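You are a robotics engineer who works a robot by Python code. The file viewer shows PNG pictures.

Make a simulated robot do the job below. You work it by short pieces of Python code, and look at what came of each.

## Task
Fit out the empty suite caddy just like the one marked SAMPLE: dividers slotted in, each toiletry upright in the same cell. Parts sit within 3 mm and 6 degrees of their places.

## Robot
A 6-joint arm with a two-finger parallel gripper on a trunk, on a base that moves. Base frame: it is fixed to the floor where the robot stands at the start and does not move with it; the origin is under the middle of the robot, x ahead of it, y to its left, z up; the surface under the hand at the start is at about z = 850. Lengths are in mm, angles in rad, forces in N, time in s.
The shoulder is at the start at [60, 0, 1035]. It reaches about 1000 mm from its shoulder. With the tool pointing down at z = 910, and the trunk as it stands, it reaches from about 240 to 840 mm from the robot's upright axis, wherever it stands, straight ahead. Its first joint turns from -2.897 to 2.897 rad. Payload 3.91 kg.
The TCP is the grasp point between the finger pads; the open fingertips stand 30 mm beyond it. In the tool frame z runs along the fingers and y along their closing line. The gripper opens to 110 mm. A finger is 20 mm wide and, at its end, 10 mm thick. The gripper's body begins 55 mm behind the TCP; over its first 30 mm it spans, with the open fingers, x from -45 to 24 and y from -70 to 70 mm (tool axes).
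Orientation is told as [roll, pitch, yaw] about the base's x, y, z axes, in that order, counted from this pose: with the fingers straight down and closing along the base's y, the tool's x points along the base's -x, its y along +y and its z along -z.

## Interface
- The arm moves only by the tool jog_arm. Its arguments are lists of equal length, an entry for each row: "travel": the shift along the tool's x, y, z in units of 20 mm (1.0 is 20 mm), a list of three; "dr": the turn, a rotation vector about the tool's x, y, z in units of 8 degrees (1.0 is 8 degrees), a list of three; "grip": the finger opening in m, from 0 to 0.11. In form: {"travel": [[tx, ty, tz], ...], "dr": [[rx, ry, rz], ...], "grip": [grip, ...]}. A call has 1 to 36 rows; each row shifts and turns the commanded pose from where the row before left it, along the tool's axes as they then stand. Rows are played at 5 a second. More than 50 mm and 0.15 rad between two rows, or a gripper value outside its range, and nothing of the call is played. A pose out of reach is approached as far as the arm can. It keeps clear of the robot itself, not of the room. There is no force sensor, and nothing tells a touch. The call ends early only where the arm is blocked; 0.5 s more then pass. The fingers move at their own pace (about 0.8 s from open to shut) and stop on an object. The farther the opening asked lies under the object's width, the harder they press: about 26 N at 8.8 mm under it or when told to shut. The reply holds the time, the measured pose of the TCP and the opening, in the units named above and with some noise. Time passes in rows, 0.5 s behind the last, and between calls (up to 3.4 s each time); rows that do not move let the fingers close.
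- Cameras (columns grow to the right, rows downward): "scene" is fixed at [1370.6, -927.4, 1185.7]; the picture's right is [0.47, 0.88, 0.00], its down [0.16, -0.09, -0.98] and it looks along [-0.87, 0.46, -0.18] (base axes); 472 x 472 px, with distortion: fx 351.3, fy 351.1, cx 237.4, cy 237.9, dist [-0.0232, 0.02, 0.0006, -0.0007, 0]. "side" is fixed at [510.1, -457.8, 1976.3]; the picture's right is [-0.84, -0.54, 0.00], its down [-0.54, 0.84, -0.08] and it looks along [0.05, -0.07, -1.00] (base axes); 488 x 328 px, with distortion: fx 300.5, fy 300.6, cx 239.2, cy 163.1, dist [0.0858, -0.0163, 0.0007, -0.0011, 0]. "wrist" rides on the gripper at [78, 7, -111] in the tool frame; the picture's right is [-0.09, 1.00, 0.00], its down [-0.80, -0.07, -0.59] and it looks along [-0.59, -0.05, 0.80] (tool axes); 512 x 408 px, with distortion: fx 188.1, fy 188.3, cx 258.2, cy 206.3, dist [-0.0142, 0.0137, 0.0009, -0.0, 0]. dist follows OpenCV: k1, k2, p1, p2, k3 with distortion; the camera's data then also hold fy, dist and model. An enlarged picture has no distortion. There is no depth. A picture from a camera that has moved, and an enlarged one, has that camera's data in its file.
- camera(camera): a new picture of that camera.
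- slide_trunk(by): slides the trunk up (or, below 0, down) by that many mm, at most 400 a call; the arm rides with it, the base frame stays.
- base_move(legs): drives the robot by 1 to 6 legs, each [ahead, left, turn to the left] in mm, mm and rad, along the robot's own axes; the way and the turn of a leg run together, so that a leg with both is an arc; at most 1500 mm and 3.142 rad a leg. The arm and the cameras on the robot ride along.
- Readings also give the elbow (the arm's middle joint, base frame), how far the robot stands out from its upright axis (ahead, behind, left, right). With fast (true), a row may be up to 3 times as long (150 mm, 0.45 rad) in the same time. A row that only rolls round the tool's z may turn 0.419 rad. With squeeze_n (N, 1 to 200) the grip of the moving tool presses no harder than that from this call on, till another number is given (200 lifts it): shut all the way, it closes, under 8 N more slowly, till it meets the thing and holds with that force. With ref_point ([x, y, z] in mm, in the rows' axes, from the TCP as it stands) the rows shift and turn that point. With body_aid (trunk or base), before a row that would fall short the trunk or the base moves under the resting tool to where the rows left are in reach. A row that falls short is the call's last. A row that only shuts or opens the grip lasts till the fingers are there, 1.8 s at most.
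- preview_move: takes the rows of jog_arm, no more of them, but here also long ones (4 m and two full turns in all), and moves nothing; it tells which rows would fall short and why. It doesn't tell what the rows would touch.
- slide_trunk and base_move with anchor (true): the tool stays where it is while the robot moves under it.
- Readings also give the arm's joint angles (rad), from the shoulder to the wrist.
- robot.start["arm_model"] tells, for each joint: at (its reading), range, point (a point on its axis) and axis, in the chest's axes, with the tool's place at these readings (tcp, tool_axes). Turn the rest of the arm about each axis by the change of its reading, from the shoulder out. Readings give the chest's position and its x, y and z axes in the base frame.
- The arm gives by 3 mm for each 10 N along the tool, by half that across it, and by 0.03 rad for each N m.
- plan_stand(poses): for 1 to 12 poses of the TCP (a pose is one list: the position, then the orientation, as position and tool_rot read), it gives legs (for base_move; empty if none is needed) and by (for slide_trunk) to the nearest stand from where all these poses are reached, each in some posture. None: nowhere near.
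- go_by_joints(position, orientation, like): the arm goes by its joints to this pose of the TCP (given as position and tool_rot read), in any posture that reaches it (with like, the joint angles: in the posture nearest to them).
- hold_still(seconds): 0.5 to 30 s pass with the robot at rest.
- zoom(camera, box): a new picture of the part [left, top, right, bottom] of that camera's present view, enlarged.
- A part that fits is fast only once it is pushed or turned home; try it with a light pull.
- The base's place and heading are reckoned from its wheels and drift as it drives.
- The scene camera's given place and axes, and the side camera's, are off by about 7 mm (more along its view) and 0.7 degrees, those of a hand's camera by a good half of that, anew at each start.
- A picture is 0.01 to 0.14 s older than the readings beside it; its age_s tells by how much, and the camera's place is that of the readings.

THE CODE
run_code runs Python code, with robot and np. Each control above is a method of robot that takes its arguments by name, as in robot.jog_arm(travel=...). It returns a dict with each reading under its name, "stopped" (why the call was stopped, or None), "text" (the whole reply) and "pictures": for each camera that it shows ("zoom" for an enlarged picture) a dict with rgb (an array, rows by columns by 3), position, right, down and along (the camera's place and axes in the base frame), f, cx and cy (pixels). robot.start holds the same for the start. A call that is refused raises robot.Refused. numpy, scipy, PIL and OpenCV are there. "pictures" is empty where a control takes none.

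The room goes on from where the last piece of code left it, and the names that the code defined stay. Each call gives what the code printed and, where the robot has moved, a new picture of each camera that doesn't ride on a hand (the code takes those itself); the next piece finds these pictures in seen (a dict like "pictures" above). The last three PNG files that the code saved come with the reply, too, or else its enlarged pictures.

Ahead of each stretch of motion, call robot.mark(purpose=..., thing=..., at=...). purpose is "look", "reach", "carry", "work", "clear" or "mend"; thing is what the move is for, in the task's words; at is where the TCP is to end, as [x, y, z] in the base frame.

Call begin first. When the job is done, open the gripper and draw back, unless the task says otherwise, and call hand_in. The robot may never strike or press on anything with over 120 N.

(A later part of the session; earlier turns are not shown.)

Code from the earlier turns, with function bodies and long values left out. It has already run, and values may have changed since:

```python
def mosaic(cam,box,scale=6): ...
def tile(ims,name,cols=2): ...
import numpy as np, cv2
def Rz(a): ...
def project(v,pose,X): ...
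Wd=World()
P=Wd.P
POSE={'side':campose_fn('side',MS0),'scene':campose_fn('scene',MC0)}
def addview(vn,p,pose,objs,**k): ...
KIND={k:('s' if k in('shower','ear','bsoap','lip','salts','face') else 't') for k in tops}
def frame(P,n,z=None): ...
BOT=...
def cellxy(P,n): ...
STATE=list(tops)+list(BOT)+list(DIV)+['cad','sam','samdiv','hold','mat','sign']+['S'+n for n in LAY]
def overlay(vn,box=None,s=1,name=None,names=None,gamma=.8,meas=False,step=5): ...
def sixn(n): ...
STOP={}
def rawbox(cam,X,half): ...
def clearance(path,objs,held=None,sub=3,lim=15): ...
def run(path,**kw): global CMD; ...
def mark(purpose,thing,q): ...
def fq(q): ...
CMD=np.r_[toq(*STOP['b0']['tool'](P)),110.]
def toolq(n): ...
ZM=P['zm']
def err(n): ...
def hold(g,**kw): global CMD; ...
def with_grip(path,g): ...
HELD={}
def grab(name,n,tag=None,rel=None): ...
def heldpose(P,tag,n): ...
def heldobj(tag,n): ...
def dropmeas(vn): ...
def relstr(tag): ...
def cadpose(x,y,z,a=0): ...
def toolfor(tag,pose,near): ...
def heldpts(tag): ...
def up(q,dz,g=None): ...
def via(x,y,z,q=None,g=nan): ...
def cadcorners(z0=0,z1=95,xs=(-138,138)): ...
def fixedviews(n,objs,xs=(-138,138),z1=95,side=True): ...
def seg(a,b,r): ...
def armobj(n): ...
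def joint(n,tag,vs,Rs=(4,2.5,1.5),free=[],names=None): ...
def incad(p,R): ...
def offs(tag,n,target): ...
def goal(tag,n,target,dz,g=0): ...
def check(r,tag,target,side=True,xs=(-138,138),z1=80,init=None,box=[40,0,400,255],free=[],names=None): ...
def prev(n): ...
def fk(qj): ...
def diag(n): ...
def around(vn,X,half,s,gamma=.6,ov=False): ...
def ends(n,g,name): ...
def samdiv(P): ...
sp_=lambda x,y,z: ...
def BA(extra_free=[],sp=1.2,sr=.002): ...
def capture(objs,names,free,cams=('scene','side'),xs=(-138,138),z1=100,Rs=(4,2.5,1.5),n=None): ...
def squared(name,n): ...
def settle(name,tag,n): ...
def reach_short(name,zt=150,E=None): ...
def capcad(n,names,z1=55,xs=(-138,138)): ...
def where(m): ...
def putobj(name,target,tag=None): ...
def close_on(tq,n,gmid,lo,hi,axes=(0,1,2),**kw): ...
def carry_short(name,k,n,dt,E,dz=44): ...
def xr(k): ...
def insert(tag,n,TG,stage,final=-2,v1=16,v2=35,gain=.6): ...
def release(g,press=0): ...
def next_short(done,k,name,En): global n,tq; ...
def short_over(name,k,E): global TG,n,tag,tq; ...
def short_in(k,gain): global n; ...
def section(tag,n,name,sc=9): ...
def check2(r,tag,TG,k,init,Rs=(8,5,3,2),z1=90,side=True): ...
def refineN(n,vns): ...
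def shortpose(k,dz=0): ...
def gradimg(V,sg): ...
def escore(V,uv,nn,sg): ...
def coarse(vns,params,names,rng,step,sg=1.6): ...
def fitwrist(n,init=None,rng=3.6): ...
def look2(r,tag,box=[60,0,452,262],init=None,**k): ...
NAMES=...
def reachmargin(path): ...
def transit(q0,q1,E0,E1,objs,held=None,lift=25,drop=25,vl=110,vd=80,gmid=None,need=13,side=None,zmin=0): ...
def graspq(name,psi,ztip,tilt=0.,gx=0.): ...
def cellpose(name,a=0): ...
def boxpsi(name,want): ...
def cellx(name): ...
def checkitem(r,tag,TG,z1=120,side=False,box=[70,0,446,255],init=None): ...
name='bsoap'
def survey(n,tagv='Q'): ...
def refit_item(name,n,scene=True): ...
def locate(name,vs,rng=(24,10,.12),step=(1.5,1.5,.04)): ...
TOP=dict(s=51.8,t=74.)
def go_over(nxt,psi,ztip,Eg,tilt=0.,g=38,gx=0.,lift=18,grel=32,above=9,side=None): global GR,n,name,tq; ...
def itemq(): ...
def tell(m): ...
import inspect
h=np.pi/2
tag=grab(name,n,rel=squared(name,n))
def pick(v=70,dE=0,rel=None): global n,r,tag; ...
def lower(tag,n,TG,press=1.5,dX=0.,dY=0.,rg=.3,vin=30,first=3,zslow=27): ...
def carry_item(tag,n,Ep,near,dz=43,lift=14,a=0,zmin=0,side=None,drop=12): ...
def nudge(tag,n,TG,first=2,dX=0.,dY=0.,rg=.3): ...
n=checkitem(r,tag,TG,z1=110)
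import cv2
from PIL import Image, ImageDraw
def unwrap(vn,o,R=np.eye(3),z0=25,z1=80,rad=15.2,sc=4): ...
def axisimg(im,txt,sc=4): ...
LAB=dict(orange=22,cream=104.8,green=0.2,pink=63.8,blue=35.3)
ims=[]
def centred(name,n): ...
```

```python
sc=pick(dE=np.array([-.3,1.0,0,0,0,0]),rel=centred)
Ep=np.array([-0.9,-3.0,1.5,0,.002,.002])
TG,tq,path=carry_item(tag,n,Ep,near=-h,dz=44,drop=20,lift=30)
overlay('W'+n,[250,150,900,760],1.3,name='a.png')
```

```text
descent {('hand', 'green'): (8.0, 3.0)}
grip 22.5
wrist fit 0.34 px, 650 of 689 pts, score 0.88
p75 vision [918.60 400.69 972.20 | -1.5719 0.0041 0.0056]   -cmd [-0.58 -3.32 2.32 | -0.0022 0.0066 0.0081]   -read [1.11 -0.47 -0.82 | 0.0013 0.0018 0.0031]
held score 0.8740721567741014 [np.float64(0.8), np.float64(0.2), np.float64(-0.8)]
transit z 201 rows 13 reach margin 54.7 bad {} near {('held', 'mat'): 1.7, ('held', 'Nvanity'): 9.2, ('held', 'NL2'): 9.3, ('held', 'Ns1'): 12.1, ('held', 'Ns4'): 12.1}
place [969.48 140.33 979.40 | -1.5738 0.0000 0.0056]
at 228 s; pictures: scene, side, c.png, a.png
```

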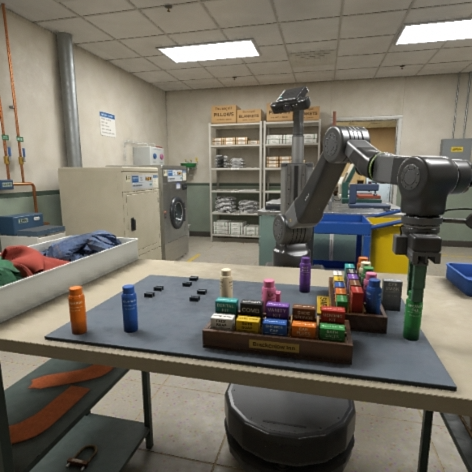

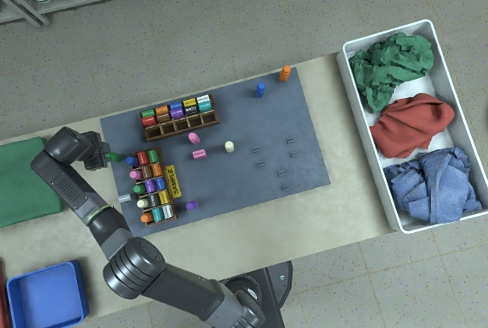

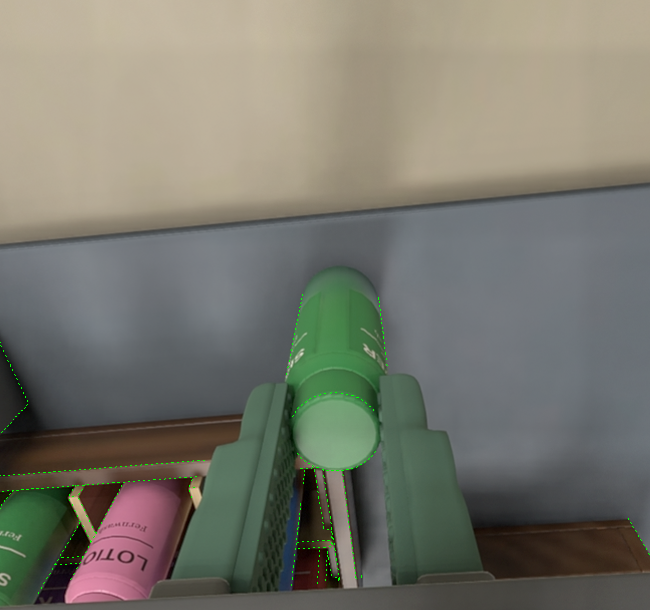

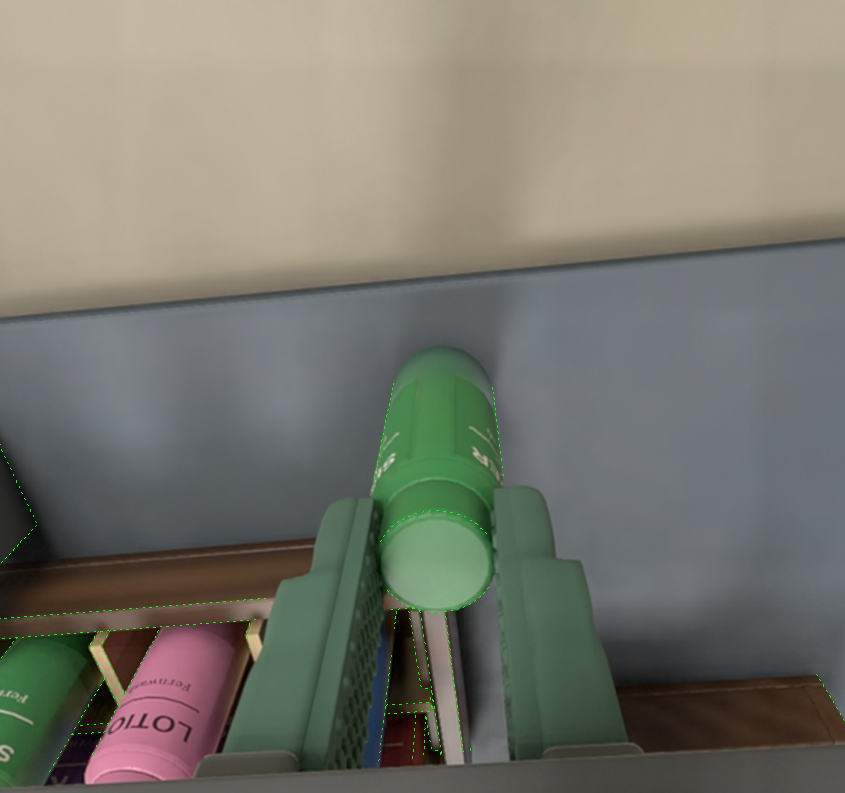

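```python
mark('carry',NAMES[name],tq); r=run(path); n=checkitem(r,tag,TG,z1=165)
```

```text
wrist fit 0.36 px, 2077 of 2248 pts, score 0.92
p76 vision [969.45 138.92 1022.00 | -1.5725 0.0016 0.0030]   -cmd [-0.93 -4.41 0.10 | 0.0013 0.0036 -0.0006]   -read [0.36 -0.36 0.18 | 0.0007 0.0014 -0.0015]
joint (np.float64(0.3760255605231369), 2224) {'Wp76': (63, np.float64(0.55)), 'Cp76': (79, np.float64(0.62))}
p76 vision [969.46 138.93 1022.00 | -1.5725 0.0017 0.0030]   -cmd [-0.92 -4.40 0.10 | 0.0013 0.0037 -0.0006]   -read [0.37 -0.34 0.19 | 0.0007 0.0014 -0.0016]
in tool: t=[ -0.36  -0.08 115.31]  x-axis=[0.9999, -0.0045, 0.0105] z-axis=[0.0105, 0.0006, -0.9999]
off (caddy axes): dp [-2.57  0.5  41.77]  drot [0.0024, 0.0075, 0.0013]
at 232 s; pictures: scene, side, a.png
```

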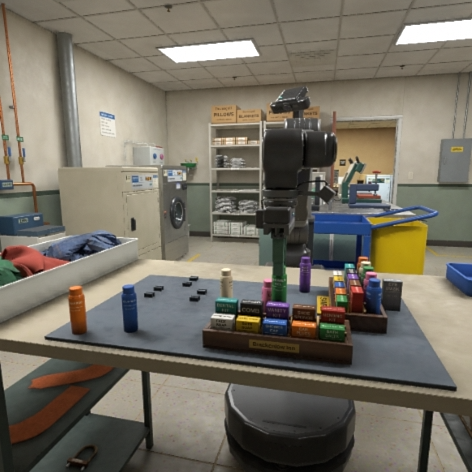

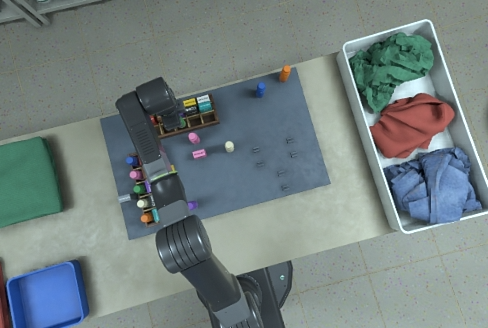

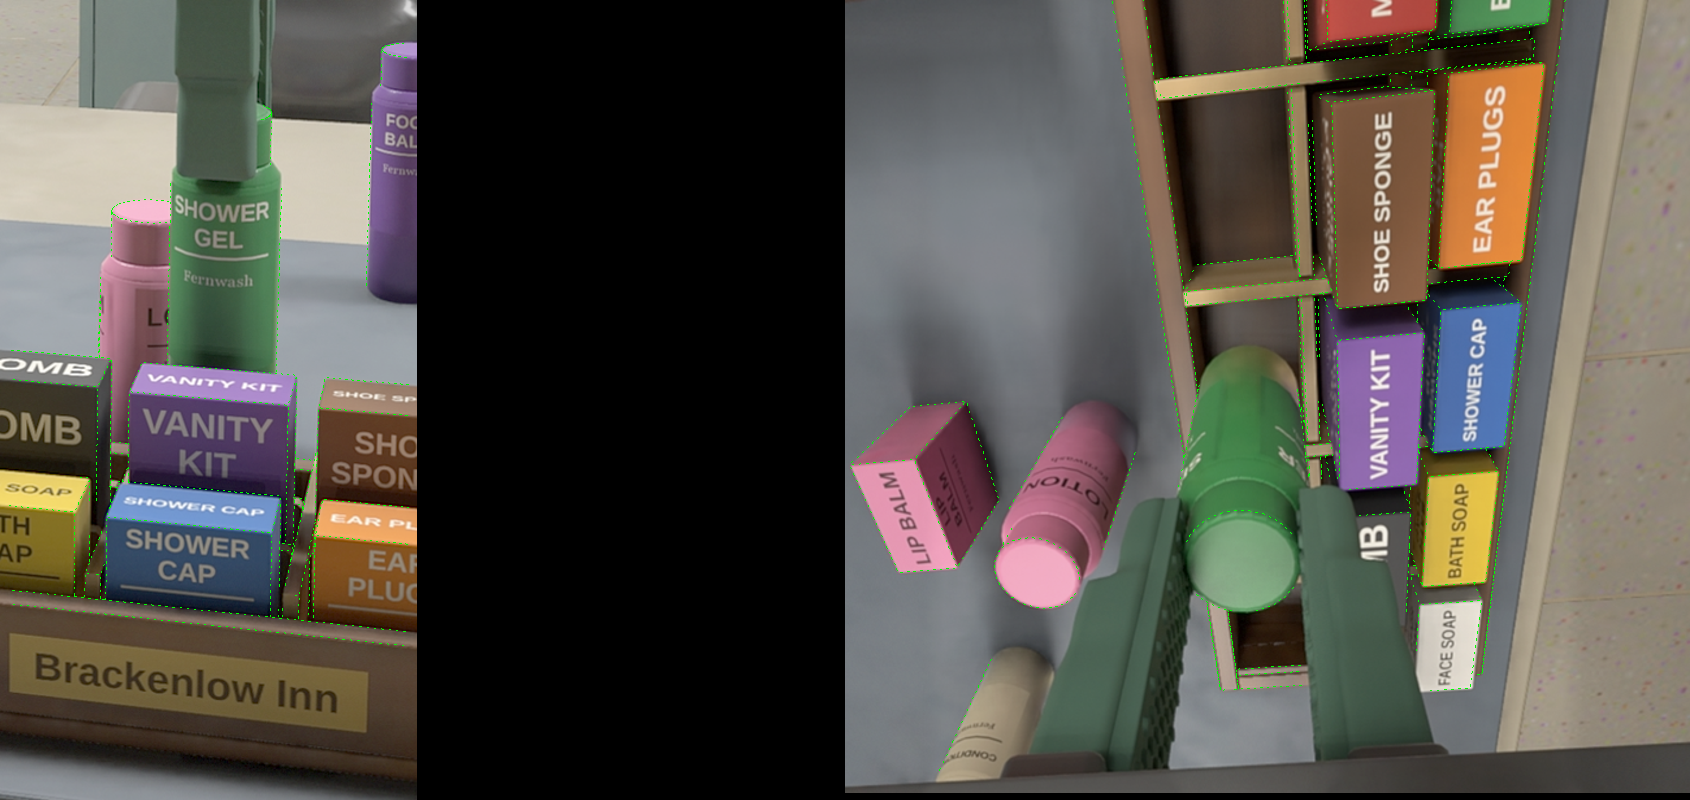

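```python
for b in ['orange','cream','green','pink','blue']: print(b,np.round(cellxy(P,b),2),incad(*cellpose(b))[0].round(2))
_cellpose=cellpose
def cellpose(name,a=0):
    p,R=_cellpose(name,a)
    if name in BOT:
        c=incad(p,R)[0]; return cadpose(cellxy(P,name)[0],c[1],8.0,a)
    return p,R
TG=cellpose(name)
r=lower(tag,n,TG,press=2.5,dX=.1,dY=0.5,rg=.4,first=2); n=checkitem(r,tag,TG,z1=130)
```

```text
orange [-100.6    30.37] [-100.87   30.26    8.  ]
cream [-50.3   30.37] [-50.73  30.2    8.  ]
green [ 0.   30.37] [-0.27 30.14  8.  ]
pink [50.3  30.37] [50.16 30.08  8.  ]
blue [100.6   30.37] [100.56  30.03   8.  ]
correction [ 0.29  1.99 -2.  ] [-0.0005, -0.0009, 0.003] here 41.8
wrist fit 0.42 px, 2016 of 2260 pts, score 0.91
p77 vision [968.37 142.72 980.26 | -1.5727 0.0002 0.0073]   -cmd [-2.30 -2.59 2.63 | 0.0017 0.0031 0.0006]   -read [0.30 -0.06 -0.90 | 0.0006 -0.0001 -0.0013]
joint (np.float64(0.4194472743962925), 2104) {'Wp77': (64, np.float64(0.33)), 'Cp77': (32, np.float64(0.36))}
p77 vision [968.37 142.73 980.26 | -1.5727 0.0002 0.0072]   -cmd [-2.30 -2.59 2.64 | 0.0017 0.0031 0.0006]   -read [0.30 -0.05 -0.89 | 0.0006 -0.0001 -0.0013]
in tool: t=[  0.93   0.21 115.47]  x-axis=[1.0, -0.0046, -0.0054] z-axis=[-0.0054, -0.0028, -1.0]
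off (caddy axes): dp [ 2.74  1.12 -0.12]  drot [-0.0027, -0.0126, 0.0012]
at 234 s; pictures: scene, side, a.png
```

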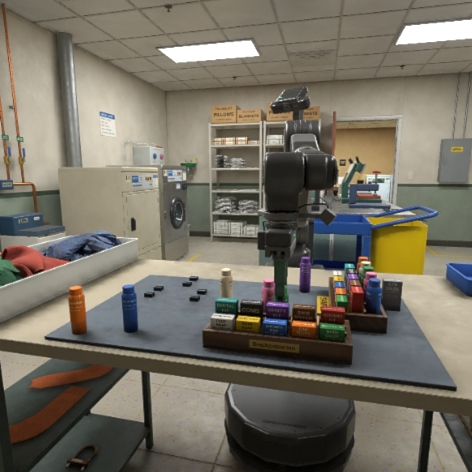

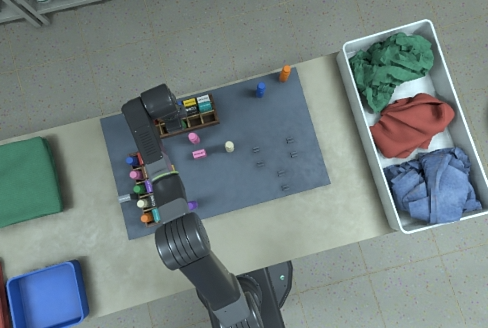

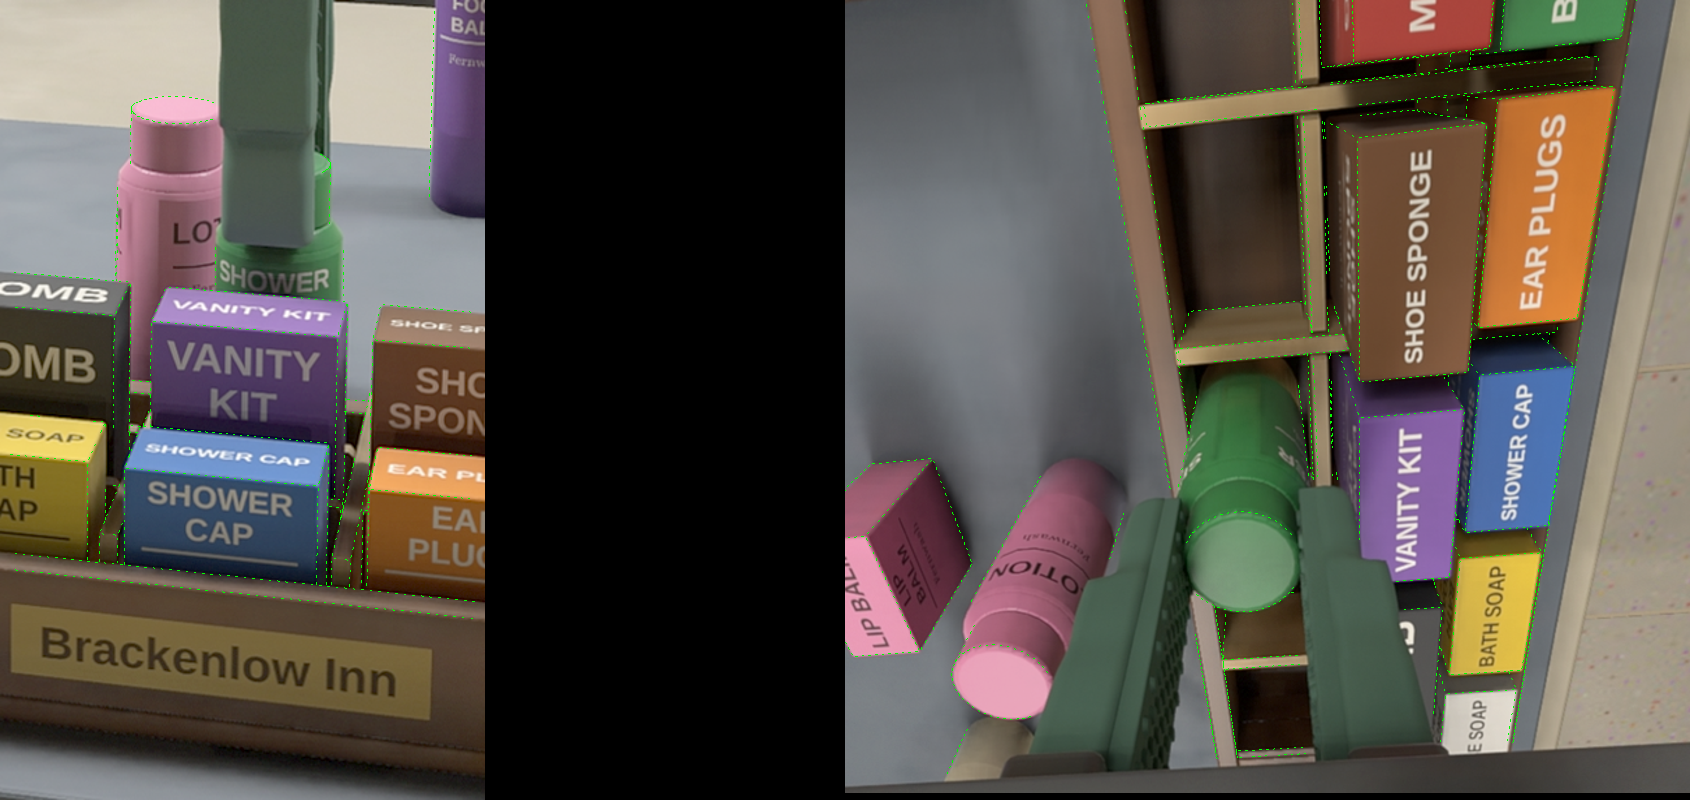

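```python
def crop(vn,box,s):
    im=Wd.view[vn]['rgb'][box[1]:box[3],box[0]:box[2]]; return cv2.resize(im,None,fx=s,fy=s,interpolation=cv2.INTER_CUBIC)
print([Wd.view['W'+k]['rgb'].shape for k in('p75','p76','p77')],[(Wd.view['W'+k]['cx'],Wd.view['W'+k]['cy'],Wd.view['W'+k]['f']) for k in('p75','p76','p77')])
ims=[]
for k in('p75','p76','p77'):
    v=Wd.view['W'+k]; ox=int(round(v['cx']-Wd.view['Wp77']['cx'])); oy=int(round(v['cy']-Wd.view['Wp77']['cy']))
    ims.append(crop('W'+k,[520+ox,400+oy,660+ox,630+oy],4))
I=np.hstack(ims).astype(np.uint8)
for y in range(0,I.shape[0],80): I[y,::3]=(255,255,0)
Image.fromarray(I).save('a.png')
print(fq(toolq('p75')),fq(toolq('p76')),fq(toolq('p77')),TG[0],frame(P,'green')[0])
```

```text
[(786, 1176, 3), (765, 1128, 3), (765, 1128, 3)] [(594.5999999999999, 618.9000000000001, 564.3), (564.5999999999999, 618.9000000000001, 564.3), (564.5999999999999, 618.9000000000001, 564.3)]
[918.60 400.69 972.20 | -1.5719 0.0041 0.0056] [969.46 138.93 1022.00 | -1.5725 0.0017 0.0030] [968.37 142.73 980.26 | -1.5727 0.0002 0.0072] [969.69 141.75 864.92] [917.84 401.05 856.92]
at 234 s; pictures: a.png
```

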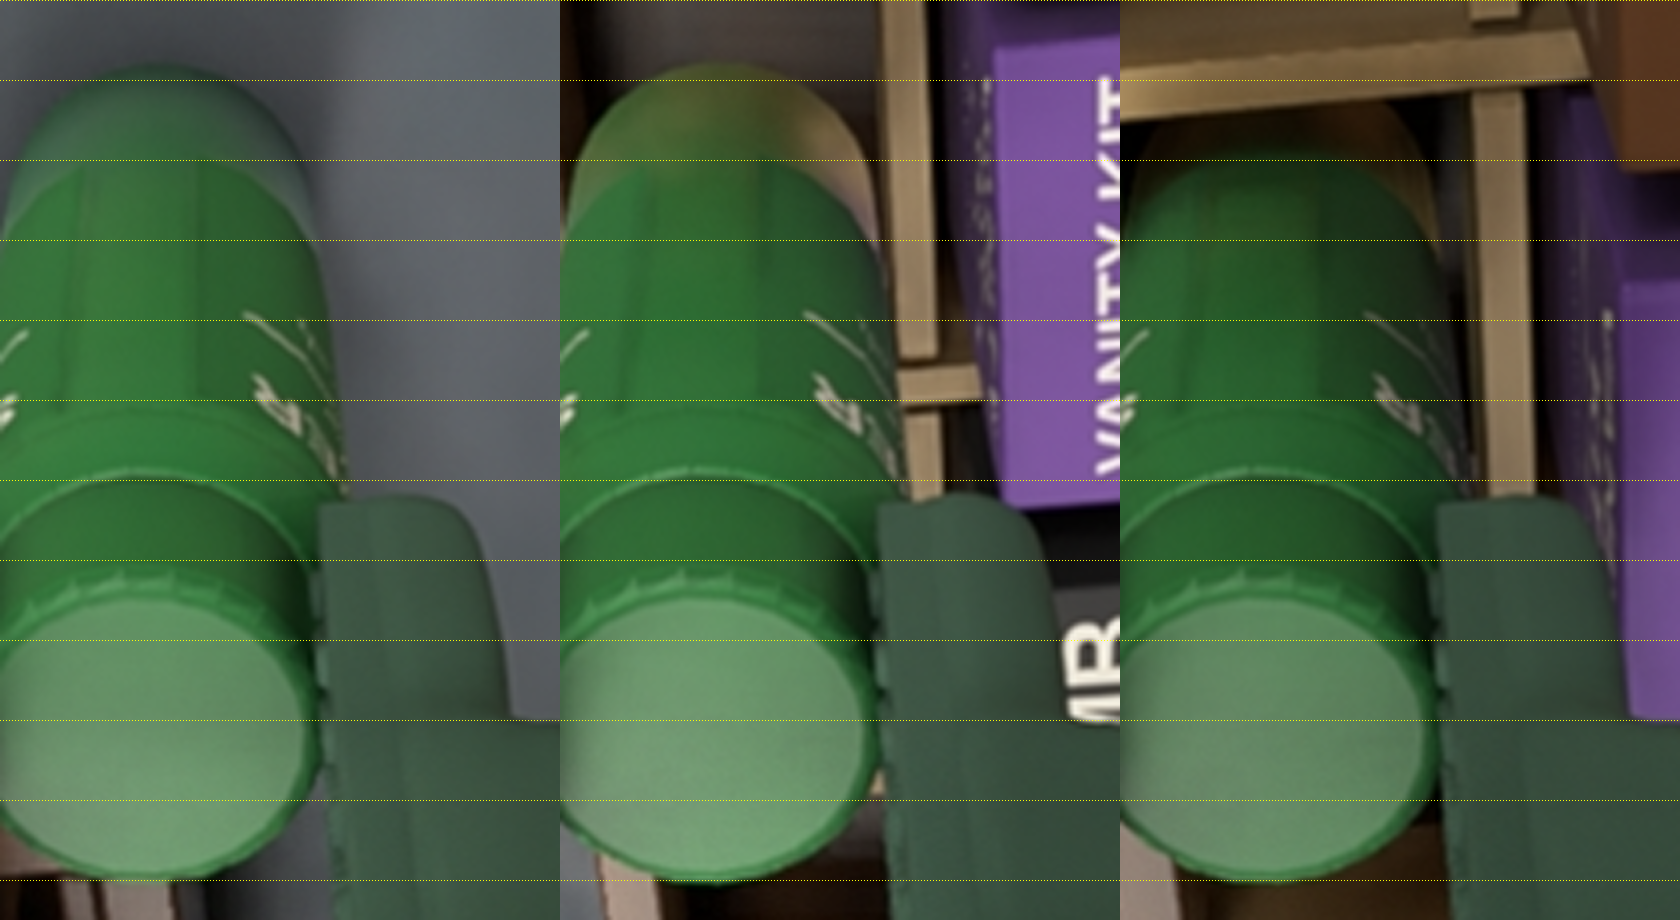

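```python
def stiff(tag,s=.002):
    for a in 'xyz': Wd.par(tag+'.r'+a,0,s if a!='x' else .01)
def refit_held(n,tag,TG):
    joint(n,tag,['C'+n]); offs(tag,n,TG)
    p,R=incad(*heldpose(P,tag,n)); print('vs nominal',(p-np.r_[cellxy(P,HELD[tag]['name']),8]).round(2))
stiff(tag)
for k in('p76','p77'): refit_held(k,tag,TG)
overlay('Cp77',s=2,name='a.png',gamma=.7)
```

```text
joint (np.float64(0.3709863177303724), 2219) {'Wp76': (63, np.float64(0.58)), 'Cp76': (77, np.float64(0.45))}
p76 vision [969.47 138.94 1022.00 | -1.5725 0.0017 0.0029]   -cmd [-0.92 -4.39 0.10 | 0.0013 0.0037 -0.0007]   -read [0.38 -0.34 0.19 | 0.0007 0.0015 -0.0016]
in tool: t=[ -0.05   0.02 115.35]  x-axis=[1.0, -0.0046, 0.0067] z-axis=[0.0067, -0.0005, -1.0]
off (caddy axes): dp [-2.53  0.4  41.72]  drot [0.0012, 0.0038, 0.0013]
vs nominal [-2.53  0.18 41.72]
joint (np.float64(0.4252054519715448), 2107) {'Wp77': (65, np.float64(0.49)), 'Cp77': (32, np.float64(0.58))}
p77 vision [968.37 142.72 980.26 | -1.5727 0.0001 0.0072]   -cmd [-2.30 -2.59 2.64 | 0.0017 0.0031 0.0006]   -read [0.29 -0.06 -0.89 | 0.0006 -0.0001 -0.0013]
in tool: t=[  0.06   0.1  115.36]  x-axis=[1.0, -0.0045, 0.0047] z-axis=[0.0047, -0.0013, -1.0]
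off (caddy axes): dp [ 1.88  1.23 -0.02]  drot [-0.0012, -0.0025, 0.0012]
vs nominal [ 1.88  1.01 -0.02]
Traceback (most recent call last):
  File "code127", line 8, in <module>
    overlay('Cp77',s=2,name='a.png',gamma=.7)
    ~~~~~~~^^^^^^^^^^^^^^^^^^^^^^^^^^^^^^^^^^
  File "code14", line 67, in overlay
    im=crop(V,box,s,gamma=gamma); d=ImageDraw.Draw(im); f=lambda q:((q[0]-box[0]+.5)*s-.5,(q[1]-box[1]+.5)*s-.5)
TypeError: crop() got an unexpected keyword argument 'gamma'
at 234 s; pictures: none, as the robot has not moved
```

```python
import linecache,re,ast
found=[]
for k in list(linecache.cache):
    if k.startswith('code'):
        src=''.join(linecache.getlines(k))
        try: T=ast.parse(src)
        except Exception: continue
        for nd in T.body:
            if isinstance(nd,ast.FunctionDef) and nd.name=='crop': found.append((k,ast.get_source_segment(src,nd)))
for k,s in found: print(k,'\n',s)
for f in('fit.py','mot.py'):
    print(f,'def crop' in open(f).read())
```

```text
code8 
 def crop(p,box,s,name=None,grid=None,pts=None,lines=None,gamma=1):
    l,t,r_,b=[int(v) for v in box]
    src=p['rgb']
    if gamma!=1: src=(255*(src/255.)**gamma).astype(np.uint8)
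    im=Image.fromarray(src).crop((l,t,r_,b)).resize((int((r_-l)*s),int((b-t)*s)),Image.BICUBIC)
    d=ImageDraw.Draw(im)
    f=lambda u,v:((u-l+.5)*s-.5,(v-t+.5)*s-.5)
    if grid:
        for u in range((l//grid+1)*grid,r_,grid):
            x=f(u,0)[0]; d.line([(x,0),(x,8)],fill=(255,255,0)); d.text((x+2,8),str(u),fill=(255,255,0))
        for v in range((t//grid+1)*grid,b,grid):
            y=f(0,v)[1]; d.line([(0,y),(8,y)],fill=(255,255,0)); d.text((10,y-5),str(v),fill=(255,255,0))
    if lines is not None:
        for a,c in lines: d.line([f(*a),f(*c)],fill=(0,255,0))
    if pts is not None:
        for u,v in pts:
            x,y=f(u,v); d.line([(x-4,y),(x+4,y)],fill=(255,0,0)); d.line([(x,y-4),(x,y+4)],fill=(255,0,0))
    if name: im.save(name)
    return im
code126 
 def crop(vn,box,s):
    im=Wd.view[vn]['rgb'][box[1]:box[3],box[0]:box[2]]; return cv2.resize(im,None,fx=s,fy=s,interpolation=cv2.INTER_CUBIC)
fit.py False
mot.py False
at 234 s; pictures: none, as the robot has not moved
```

```python
exec(found[0][1])
def reseat(tag,n,TG,lift=4,gain=1.,press=0):
    d=np.zeros(7); d[:2]=gain*(TG[0]-heldpose(P,tag,n)[0])[:2]; print('shift',d[:2].round(2))
    path=np.array([CMD,up(CMD,lift*.8),up(CMD+.6*d,lift),up(CMD+d,lift),up(CMD+d,lift*.5),up(CMD+d,-press)])
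    return run(path)
def checkbot(r,tag,TG,z1=130):
    name=HELD[tag]['name']; n,hk=look2(r,tag,box=[70,0,446,255]); vs=fixedviews(n,STATE+[hk],cellx(name),z1,False)
    joint(n,tag,vs); offs(tag,n,TG)
    p,R=incad(*heldpose(P,tag,n)); print('vs nominal',(p-np.r_[cellxy(P,name),8]).round(2))
    tile([overlay('C'+n,s=min(1.6,800/Wd.view['C'+n]['rgb'].shape[0]),gamma=.6),overlay('W'+n,[250,150,900,760],1.3)],'a.png'); return n
mark('carry',NAMES[name],toolfor(tag,TG,-h))
r=reseat(tag,n,TG,gain=.9); n=checkbot(r,tag,TG)
```

```text
shift [ 1.11 -1.69]
wrist fit 0.44 px, 2034 of 2253 pts, score 0.91
p78 vision [970.38 140.26 980.85 | -1.5723 0.0000 0.0091]   -cmd [-1.41 -3.37 3.22 | 0.0020 0.0029 0.0025]   -read [1.08 0.41 0.40 | 0.0009 -0.0003 0.0006]
joint (np.float64(0.4436983089497909), 2122) {'Wp78': (61, np.float64(0.36)), 'Cp78': (31, np.float64(0.41))}
p78 vision [970.38 140.26 980.85 | -1.5723 -0.0000 0.0091]   -cmd [-1.40 -3.37 3.23 | 0.0020 0.0029 0.0025]   -read [1.08 0.41 0.40 | 0.0009 -0.0003 0.0006]
in tool: t=[  0.03  -0.2  115.39]  x-axis=[1.0, -0.0046, 0.0052] z-axis=[0.0052, 0.0021, -1.0]
off (caddy axes): dp [-0.4  -0.49  0.54]  drot [0.002, -0.0039, 0.0015]
vs nominal [-0.4  -0.72  0.54]
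at 235 s; pictures: scene, side, a.png
```

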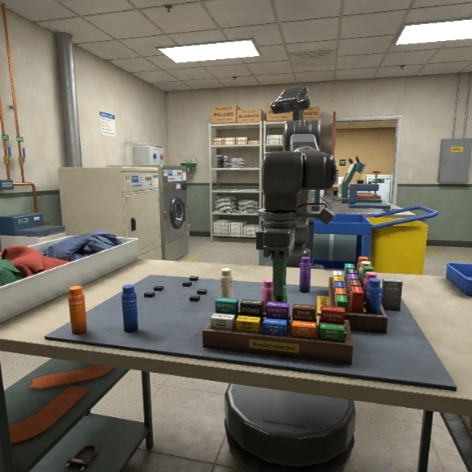

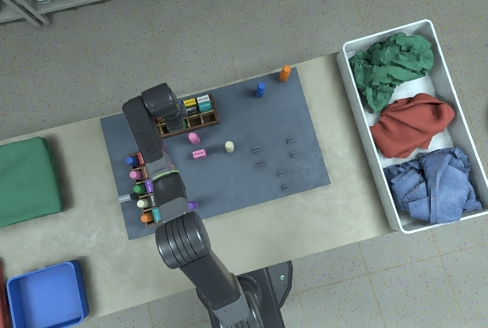

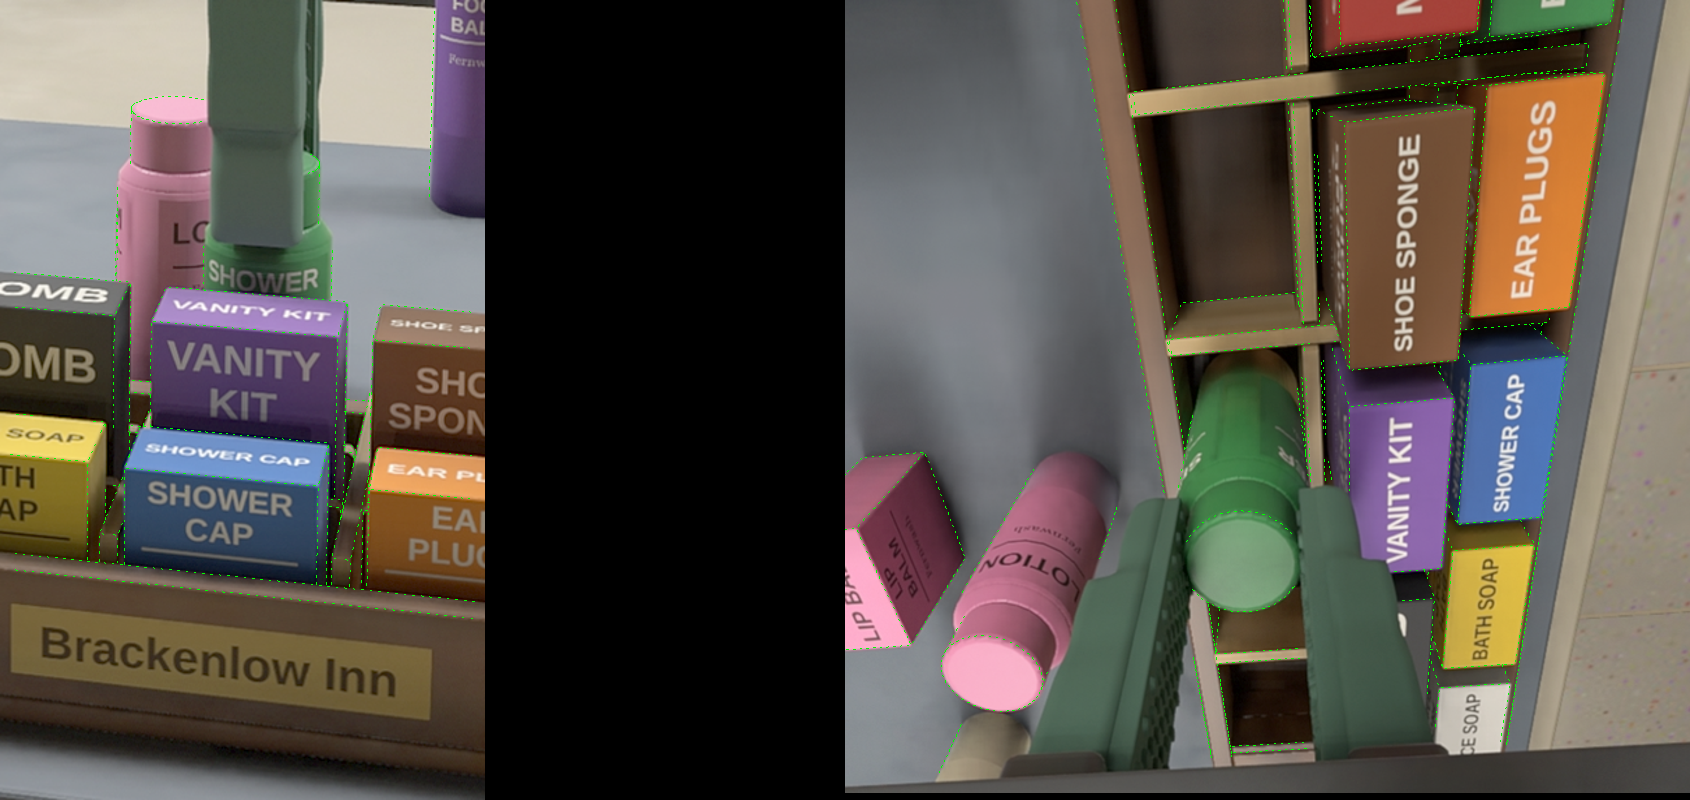

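```python
def go_over(nxt,psi,ztip,Eg,tilt=0.,g=38,gx=0.,lift=18,grel=32,above=9,side=None,rpress=0):
    """let go of what is held and move to just above the next thing"""
    global n,tq,name,GR
    done=HELD[tag]['name']; p,R=heldpose(P,tag,n)
    if done in BOT:
        p=np.r_[p[:2],ZM+8]; R=Rz(np.arctan2(R[1,0],R[0,0]))
    putobj(done,(p,R)); E0=err(n); E0[2]=2
    name=nxt; GR=dict(psi=psi,ztip=ztip,tilt=tilt,gx=gx,g=g)
    tq=itemq(); top=97.8 if name in BOT else TOP[KIND[name]]; qh=up(tq-Eg,top+above+10*abs(np.sin(tilt))-ztip,g)
    c0=up(CMD,-rpress); c0[6]=grel
    path=transit(c0,qh,E0,Eg,STATE,lift=lift,drop=8,vd=90,side=side)
    assert reachmargin(path)>6
    mark('clear',NAMES[done],CMD); release(grel,rpress)
    mark('reach',NAMES[name],tq); r=run(path)
    n,_=look2(r,None); sc=refit_item(name,n); tq=itemq(); print('off target',fq(toolq(n)-tq))
    new='N'+done; fr=[new+'.x',new+'.y'] if done in BOT else sixn(new)
    vs,out=capture(STATE,['cad',new],['cad.x','cad.y','cad.a']+fr,xs=(-138,138),z1=115,n=n,Rs=(3,2,1.5)); print(out); tell(done)
    overlay(vs[0],s=1.5,name='b.png',gamma=.6)
go_over('pink',-90+LAB['pink'],84,np.array([-1.8,-3.0,1.5,0,.002,.002]),g=40,lift=22,grel=36,rpress=1.0)
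```

```text
transit z 159 rows 17 reach margin 81.4 bad {} near {('hand', 'Ngreen'): 4.9, ('hand', 'Nvanity'): 9.6, ('hand', 'pink'): 12.2}
wrist fit 0.46 px, 1797 of 1857 pts, score 0.91
p79 vision [907.40 109.28 992.53 | -0.4600 -0.0023 0.0002]   -cmd [-1.37 -3.00 0.31 | -0.0028 -0.0003 0.0022]   -read [0.09 -0.04 -0.51 | 0.0002 0.0035 -0.0004]
pink score 0.92 (np.float64(0.4342196028290546), 142) shift [0.31 0.03]
off target [0.12 -0.04 21.61 | -0.0028 -0.0023 0.0002]
(np.float64(0.2889525018053029), 671)
green   off its place [-0.57 -0.79  0.  ] deg [0.   0.   0.09]
at 240 s; pictures: scene, side, a.png, b.png
```

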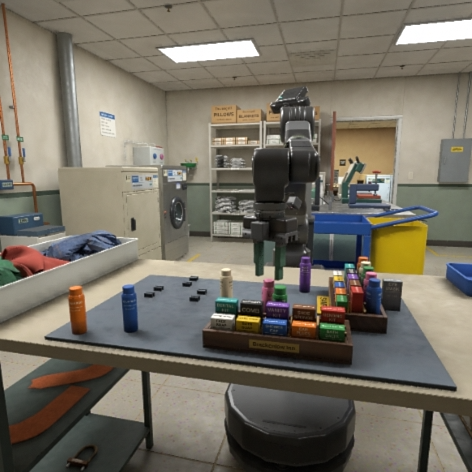

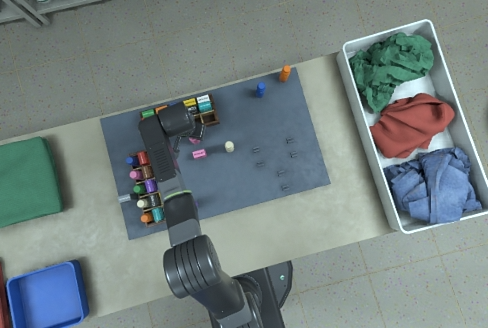

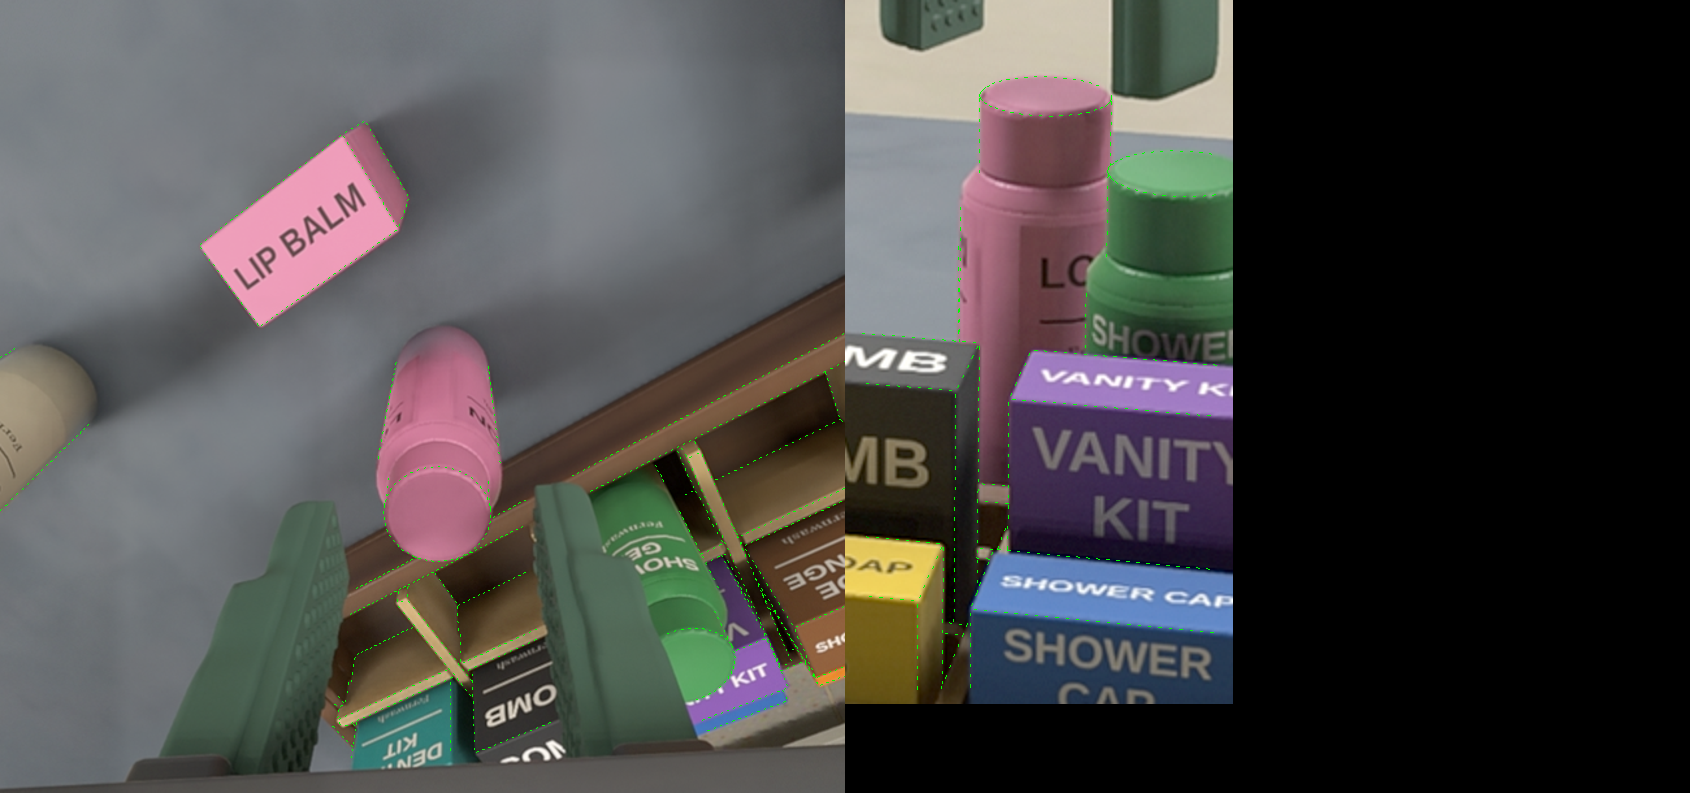

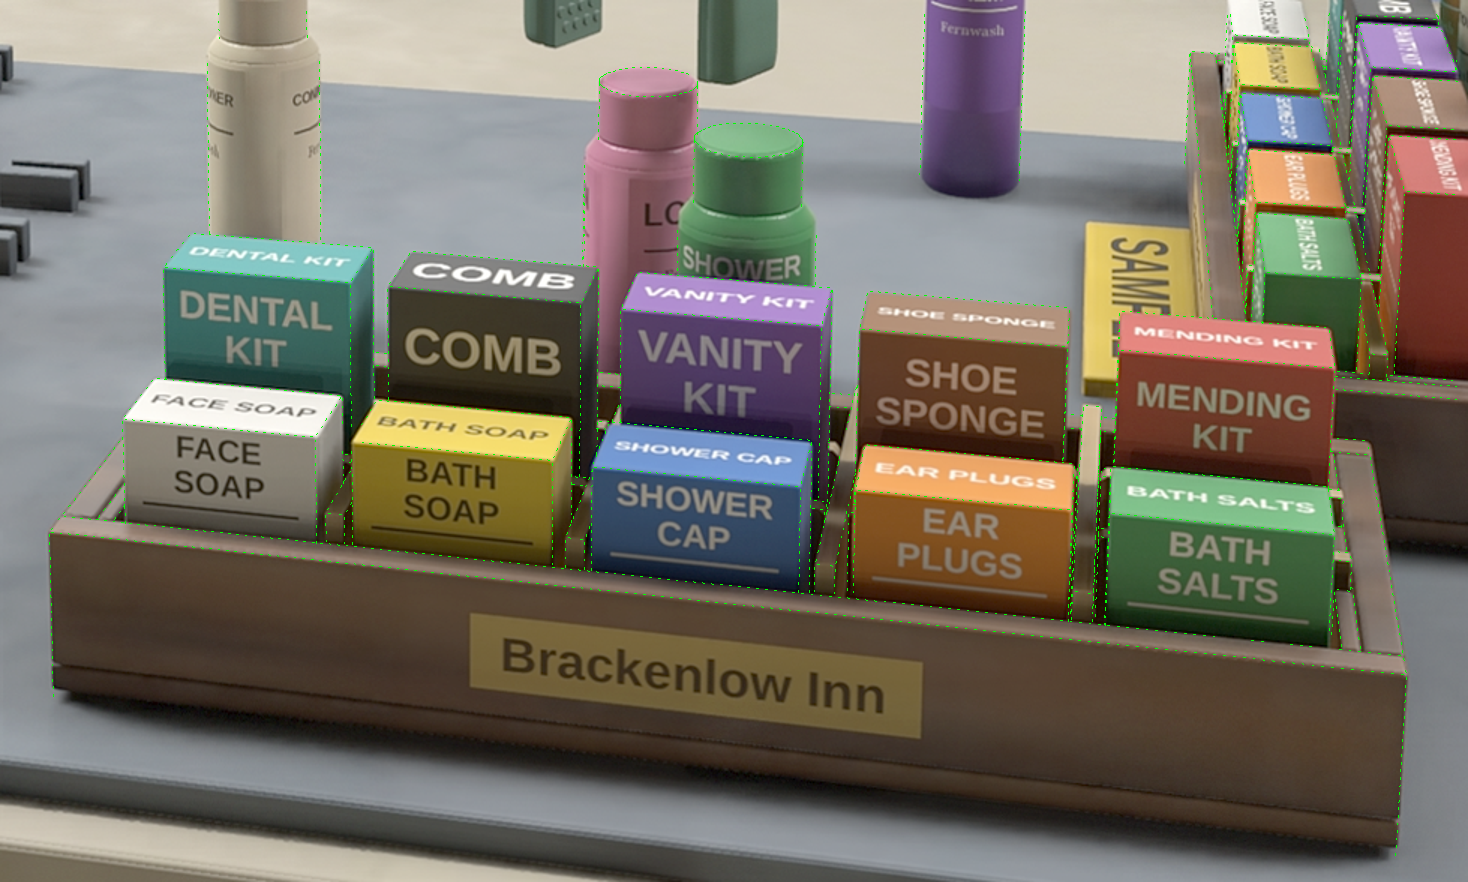

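```python
def pickbot(dE=0):
    sc=pick(dE=dE,rel=centred)
    for a in 'xyz': Wd.par(tag+'.'+a,0,1)
    stiff(tag); print(relstr(tag)); return sc
sc=pickbot(np.array([-.3,0,.8,0,0,0]))
Ep=np.array([-1.2,-3.3,1.0,0,.003,.001])
for sd in (None,(918,180)):
    TG,tq,path=carry_item(tag,n,Ep,near=-h,dz=44,drop=14,lift=14,side=sd)
```

```text
descent {('hand', 'pink'): (7.0, 3.0)}
grip 22.9
wrist fit 0.50 px, 1601 of 1677 pts, score 0.89
p80 vision [907.53 109.66 972.14 | -0.4557 -0.0008 -0.0005]   -cmd [-1.42 -2.67 2.32 | 0.0002 -0.0010 0.0006]   -read [-0.80 0.11 -0.72 | 0.0015 0.0020 -0.0021]
held score 0.9193879735797785 [np.float64(0.4), np.float64(0.2), np.float64(-0.8)]
in tool: t=[  0.13   0.   115.21]  x-axis=[1.0, 0.0016, -0.0005] z-axis=[-0.0005, 0.0, -1.0]
transit z 236 rows 13 reach margin 54.5 bad {} near {('held', 'mat'): 1.0, ('held', 'NL2'): 9.3, ('held', 'Nshoe'): 9.4, ('held', 'Ns4'): 12.0, ('held', 'Ns2'): 12.0}
place [969.56 191.92 980.13 | -1.5672 -0.0000 -0.0005]
transit z 196 rows 14 reach margin 64.2 bad {} near {('held', 'mat'): 1.0, ('held', 'NL2'): 9.3, ('held', 'Nshoe'): 9.4, ('held', 'Ns4'): 12.0, ('held', 'Ns2'): 12.0}
place [969.56 191.92 980.13 | -1.5672 -0.0000 -0.0005]
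at 241 s; pictures: scene, side, c.png
```

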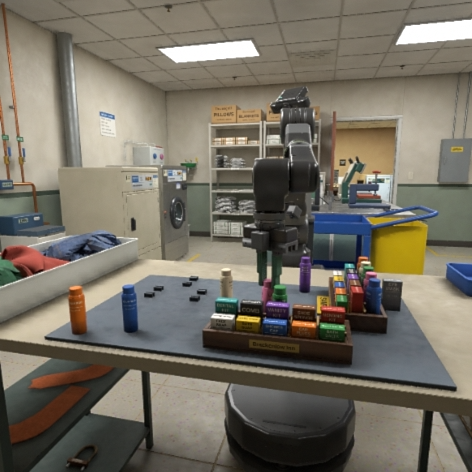

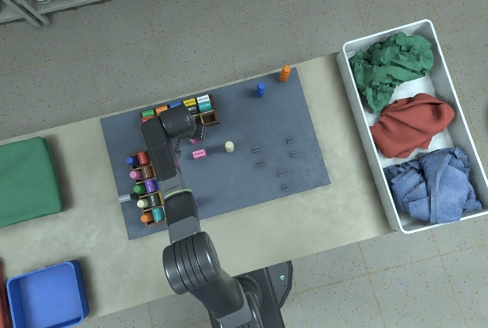

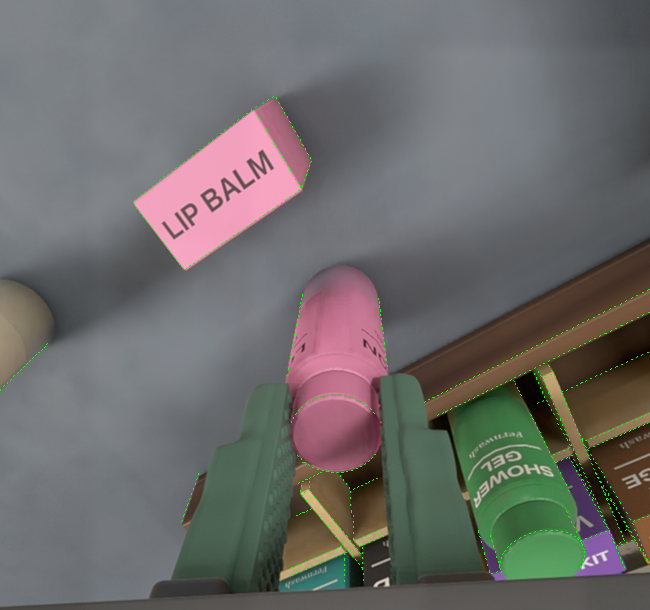

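```python
print({k:v for k,v in clearance(path+np.r_[Ep,0],STATE,heldpts(tag),lim=25).items()})
mark('carry',NAMES[name],tq); r=run(path); n=checkbot(r,tag,TG,z1=165)
```

```text
{('held', 'mat'): (-0.4, 0.0), ('held', 'NL2'): (9.3, 14.0), ('held', 'Nshoe'): (9.4, 14.0), ('held', 'Ns4'): (12.0, 14.0), ('held', 'Ns2'): (12.0, 14.0), ('held', 'cad'): (15.5, 14.0), ('held', 'Ngreen'): (17.3, 10.7), ('held', 'Nvanity'): (23.1, 12.0), ('held', 'Nmend'): (23.2, 14.0)}
wrist fit 0.35 px, 2497 of 2601 pts, score 0.91
p81 vision [970.17 192.71 1024.98 | -1.5663 -0.0041 0.0017]   -cmd [-0.59 -2.50 1.84 | 0.0009 -0.0011 0.0032]   -read [1.26 1.34 -0.98 | 0.0020 0.0036 -0.0008]
joint (np.float64(0.3609385749569058), 2644) {'Wp81': (68, np.float64(0.62)), 'Cp81': (79, np.float64(0.56))}
p81 vision [970.18 192.71 1024.98 | -1.5663 -0.0041 0.0017]   -cmd [-0.58 -2.50 1.85 | 0.0009 -0.0011 0.0032]   -read [1.26 1.34 -0.98 | 0.0020 0.0036 -0.0008]
in tool: t=[  0.27   0.1  115.2 ]  x-axis=[1.0, 0.0016, -0.0009] z-axis=[-0.0009, -0.003, -1.0]
off (caddy axes): dp [ 1.18 -1.19 44.86]  drot [-0.0071, -0.0027, 0.0009]
vs nominal [ 1.18 -1.47 44.86]
at 245 s; pictures: scene, side, a.png
```

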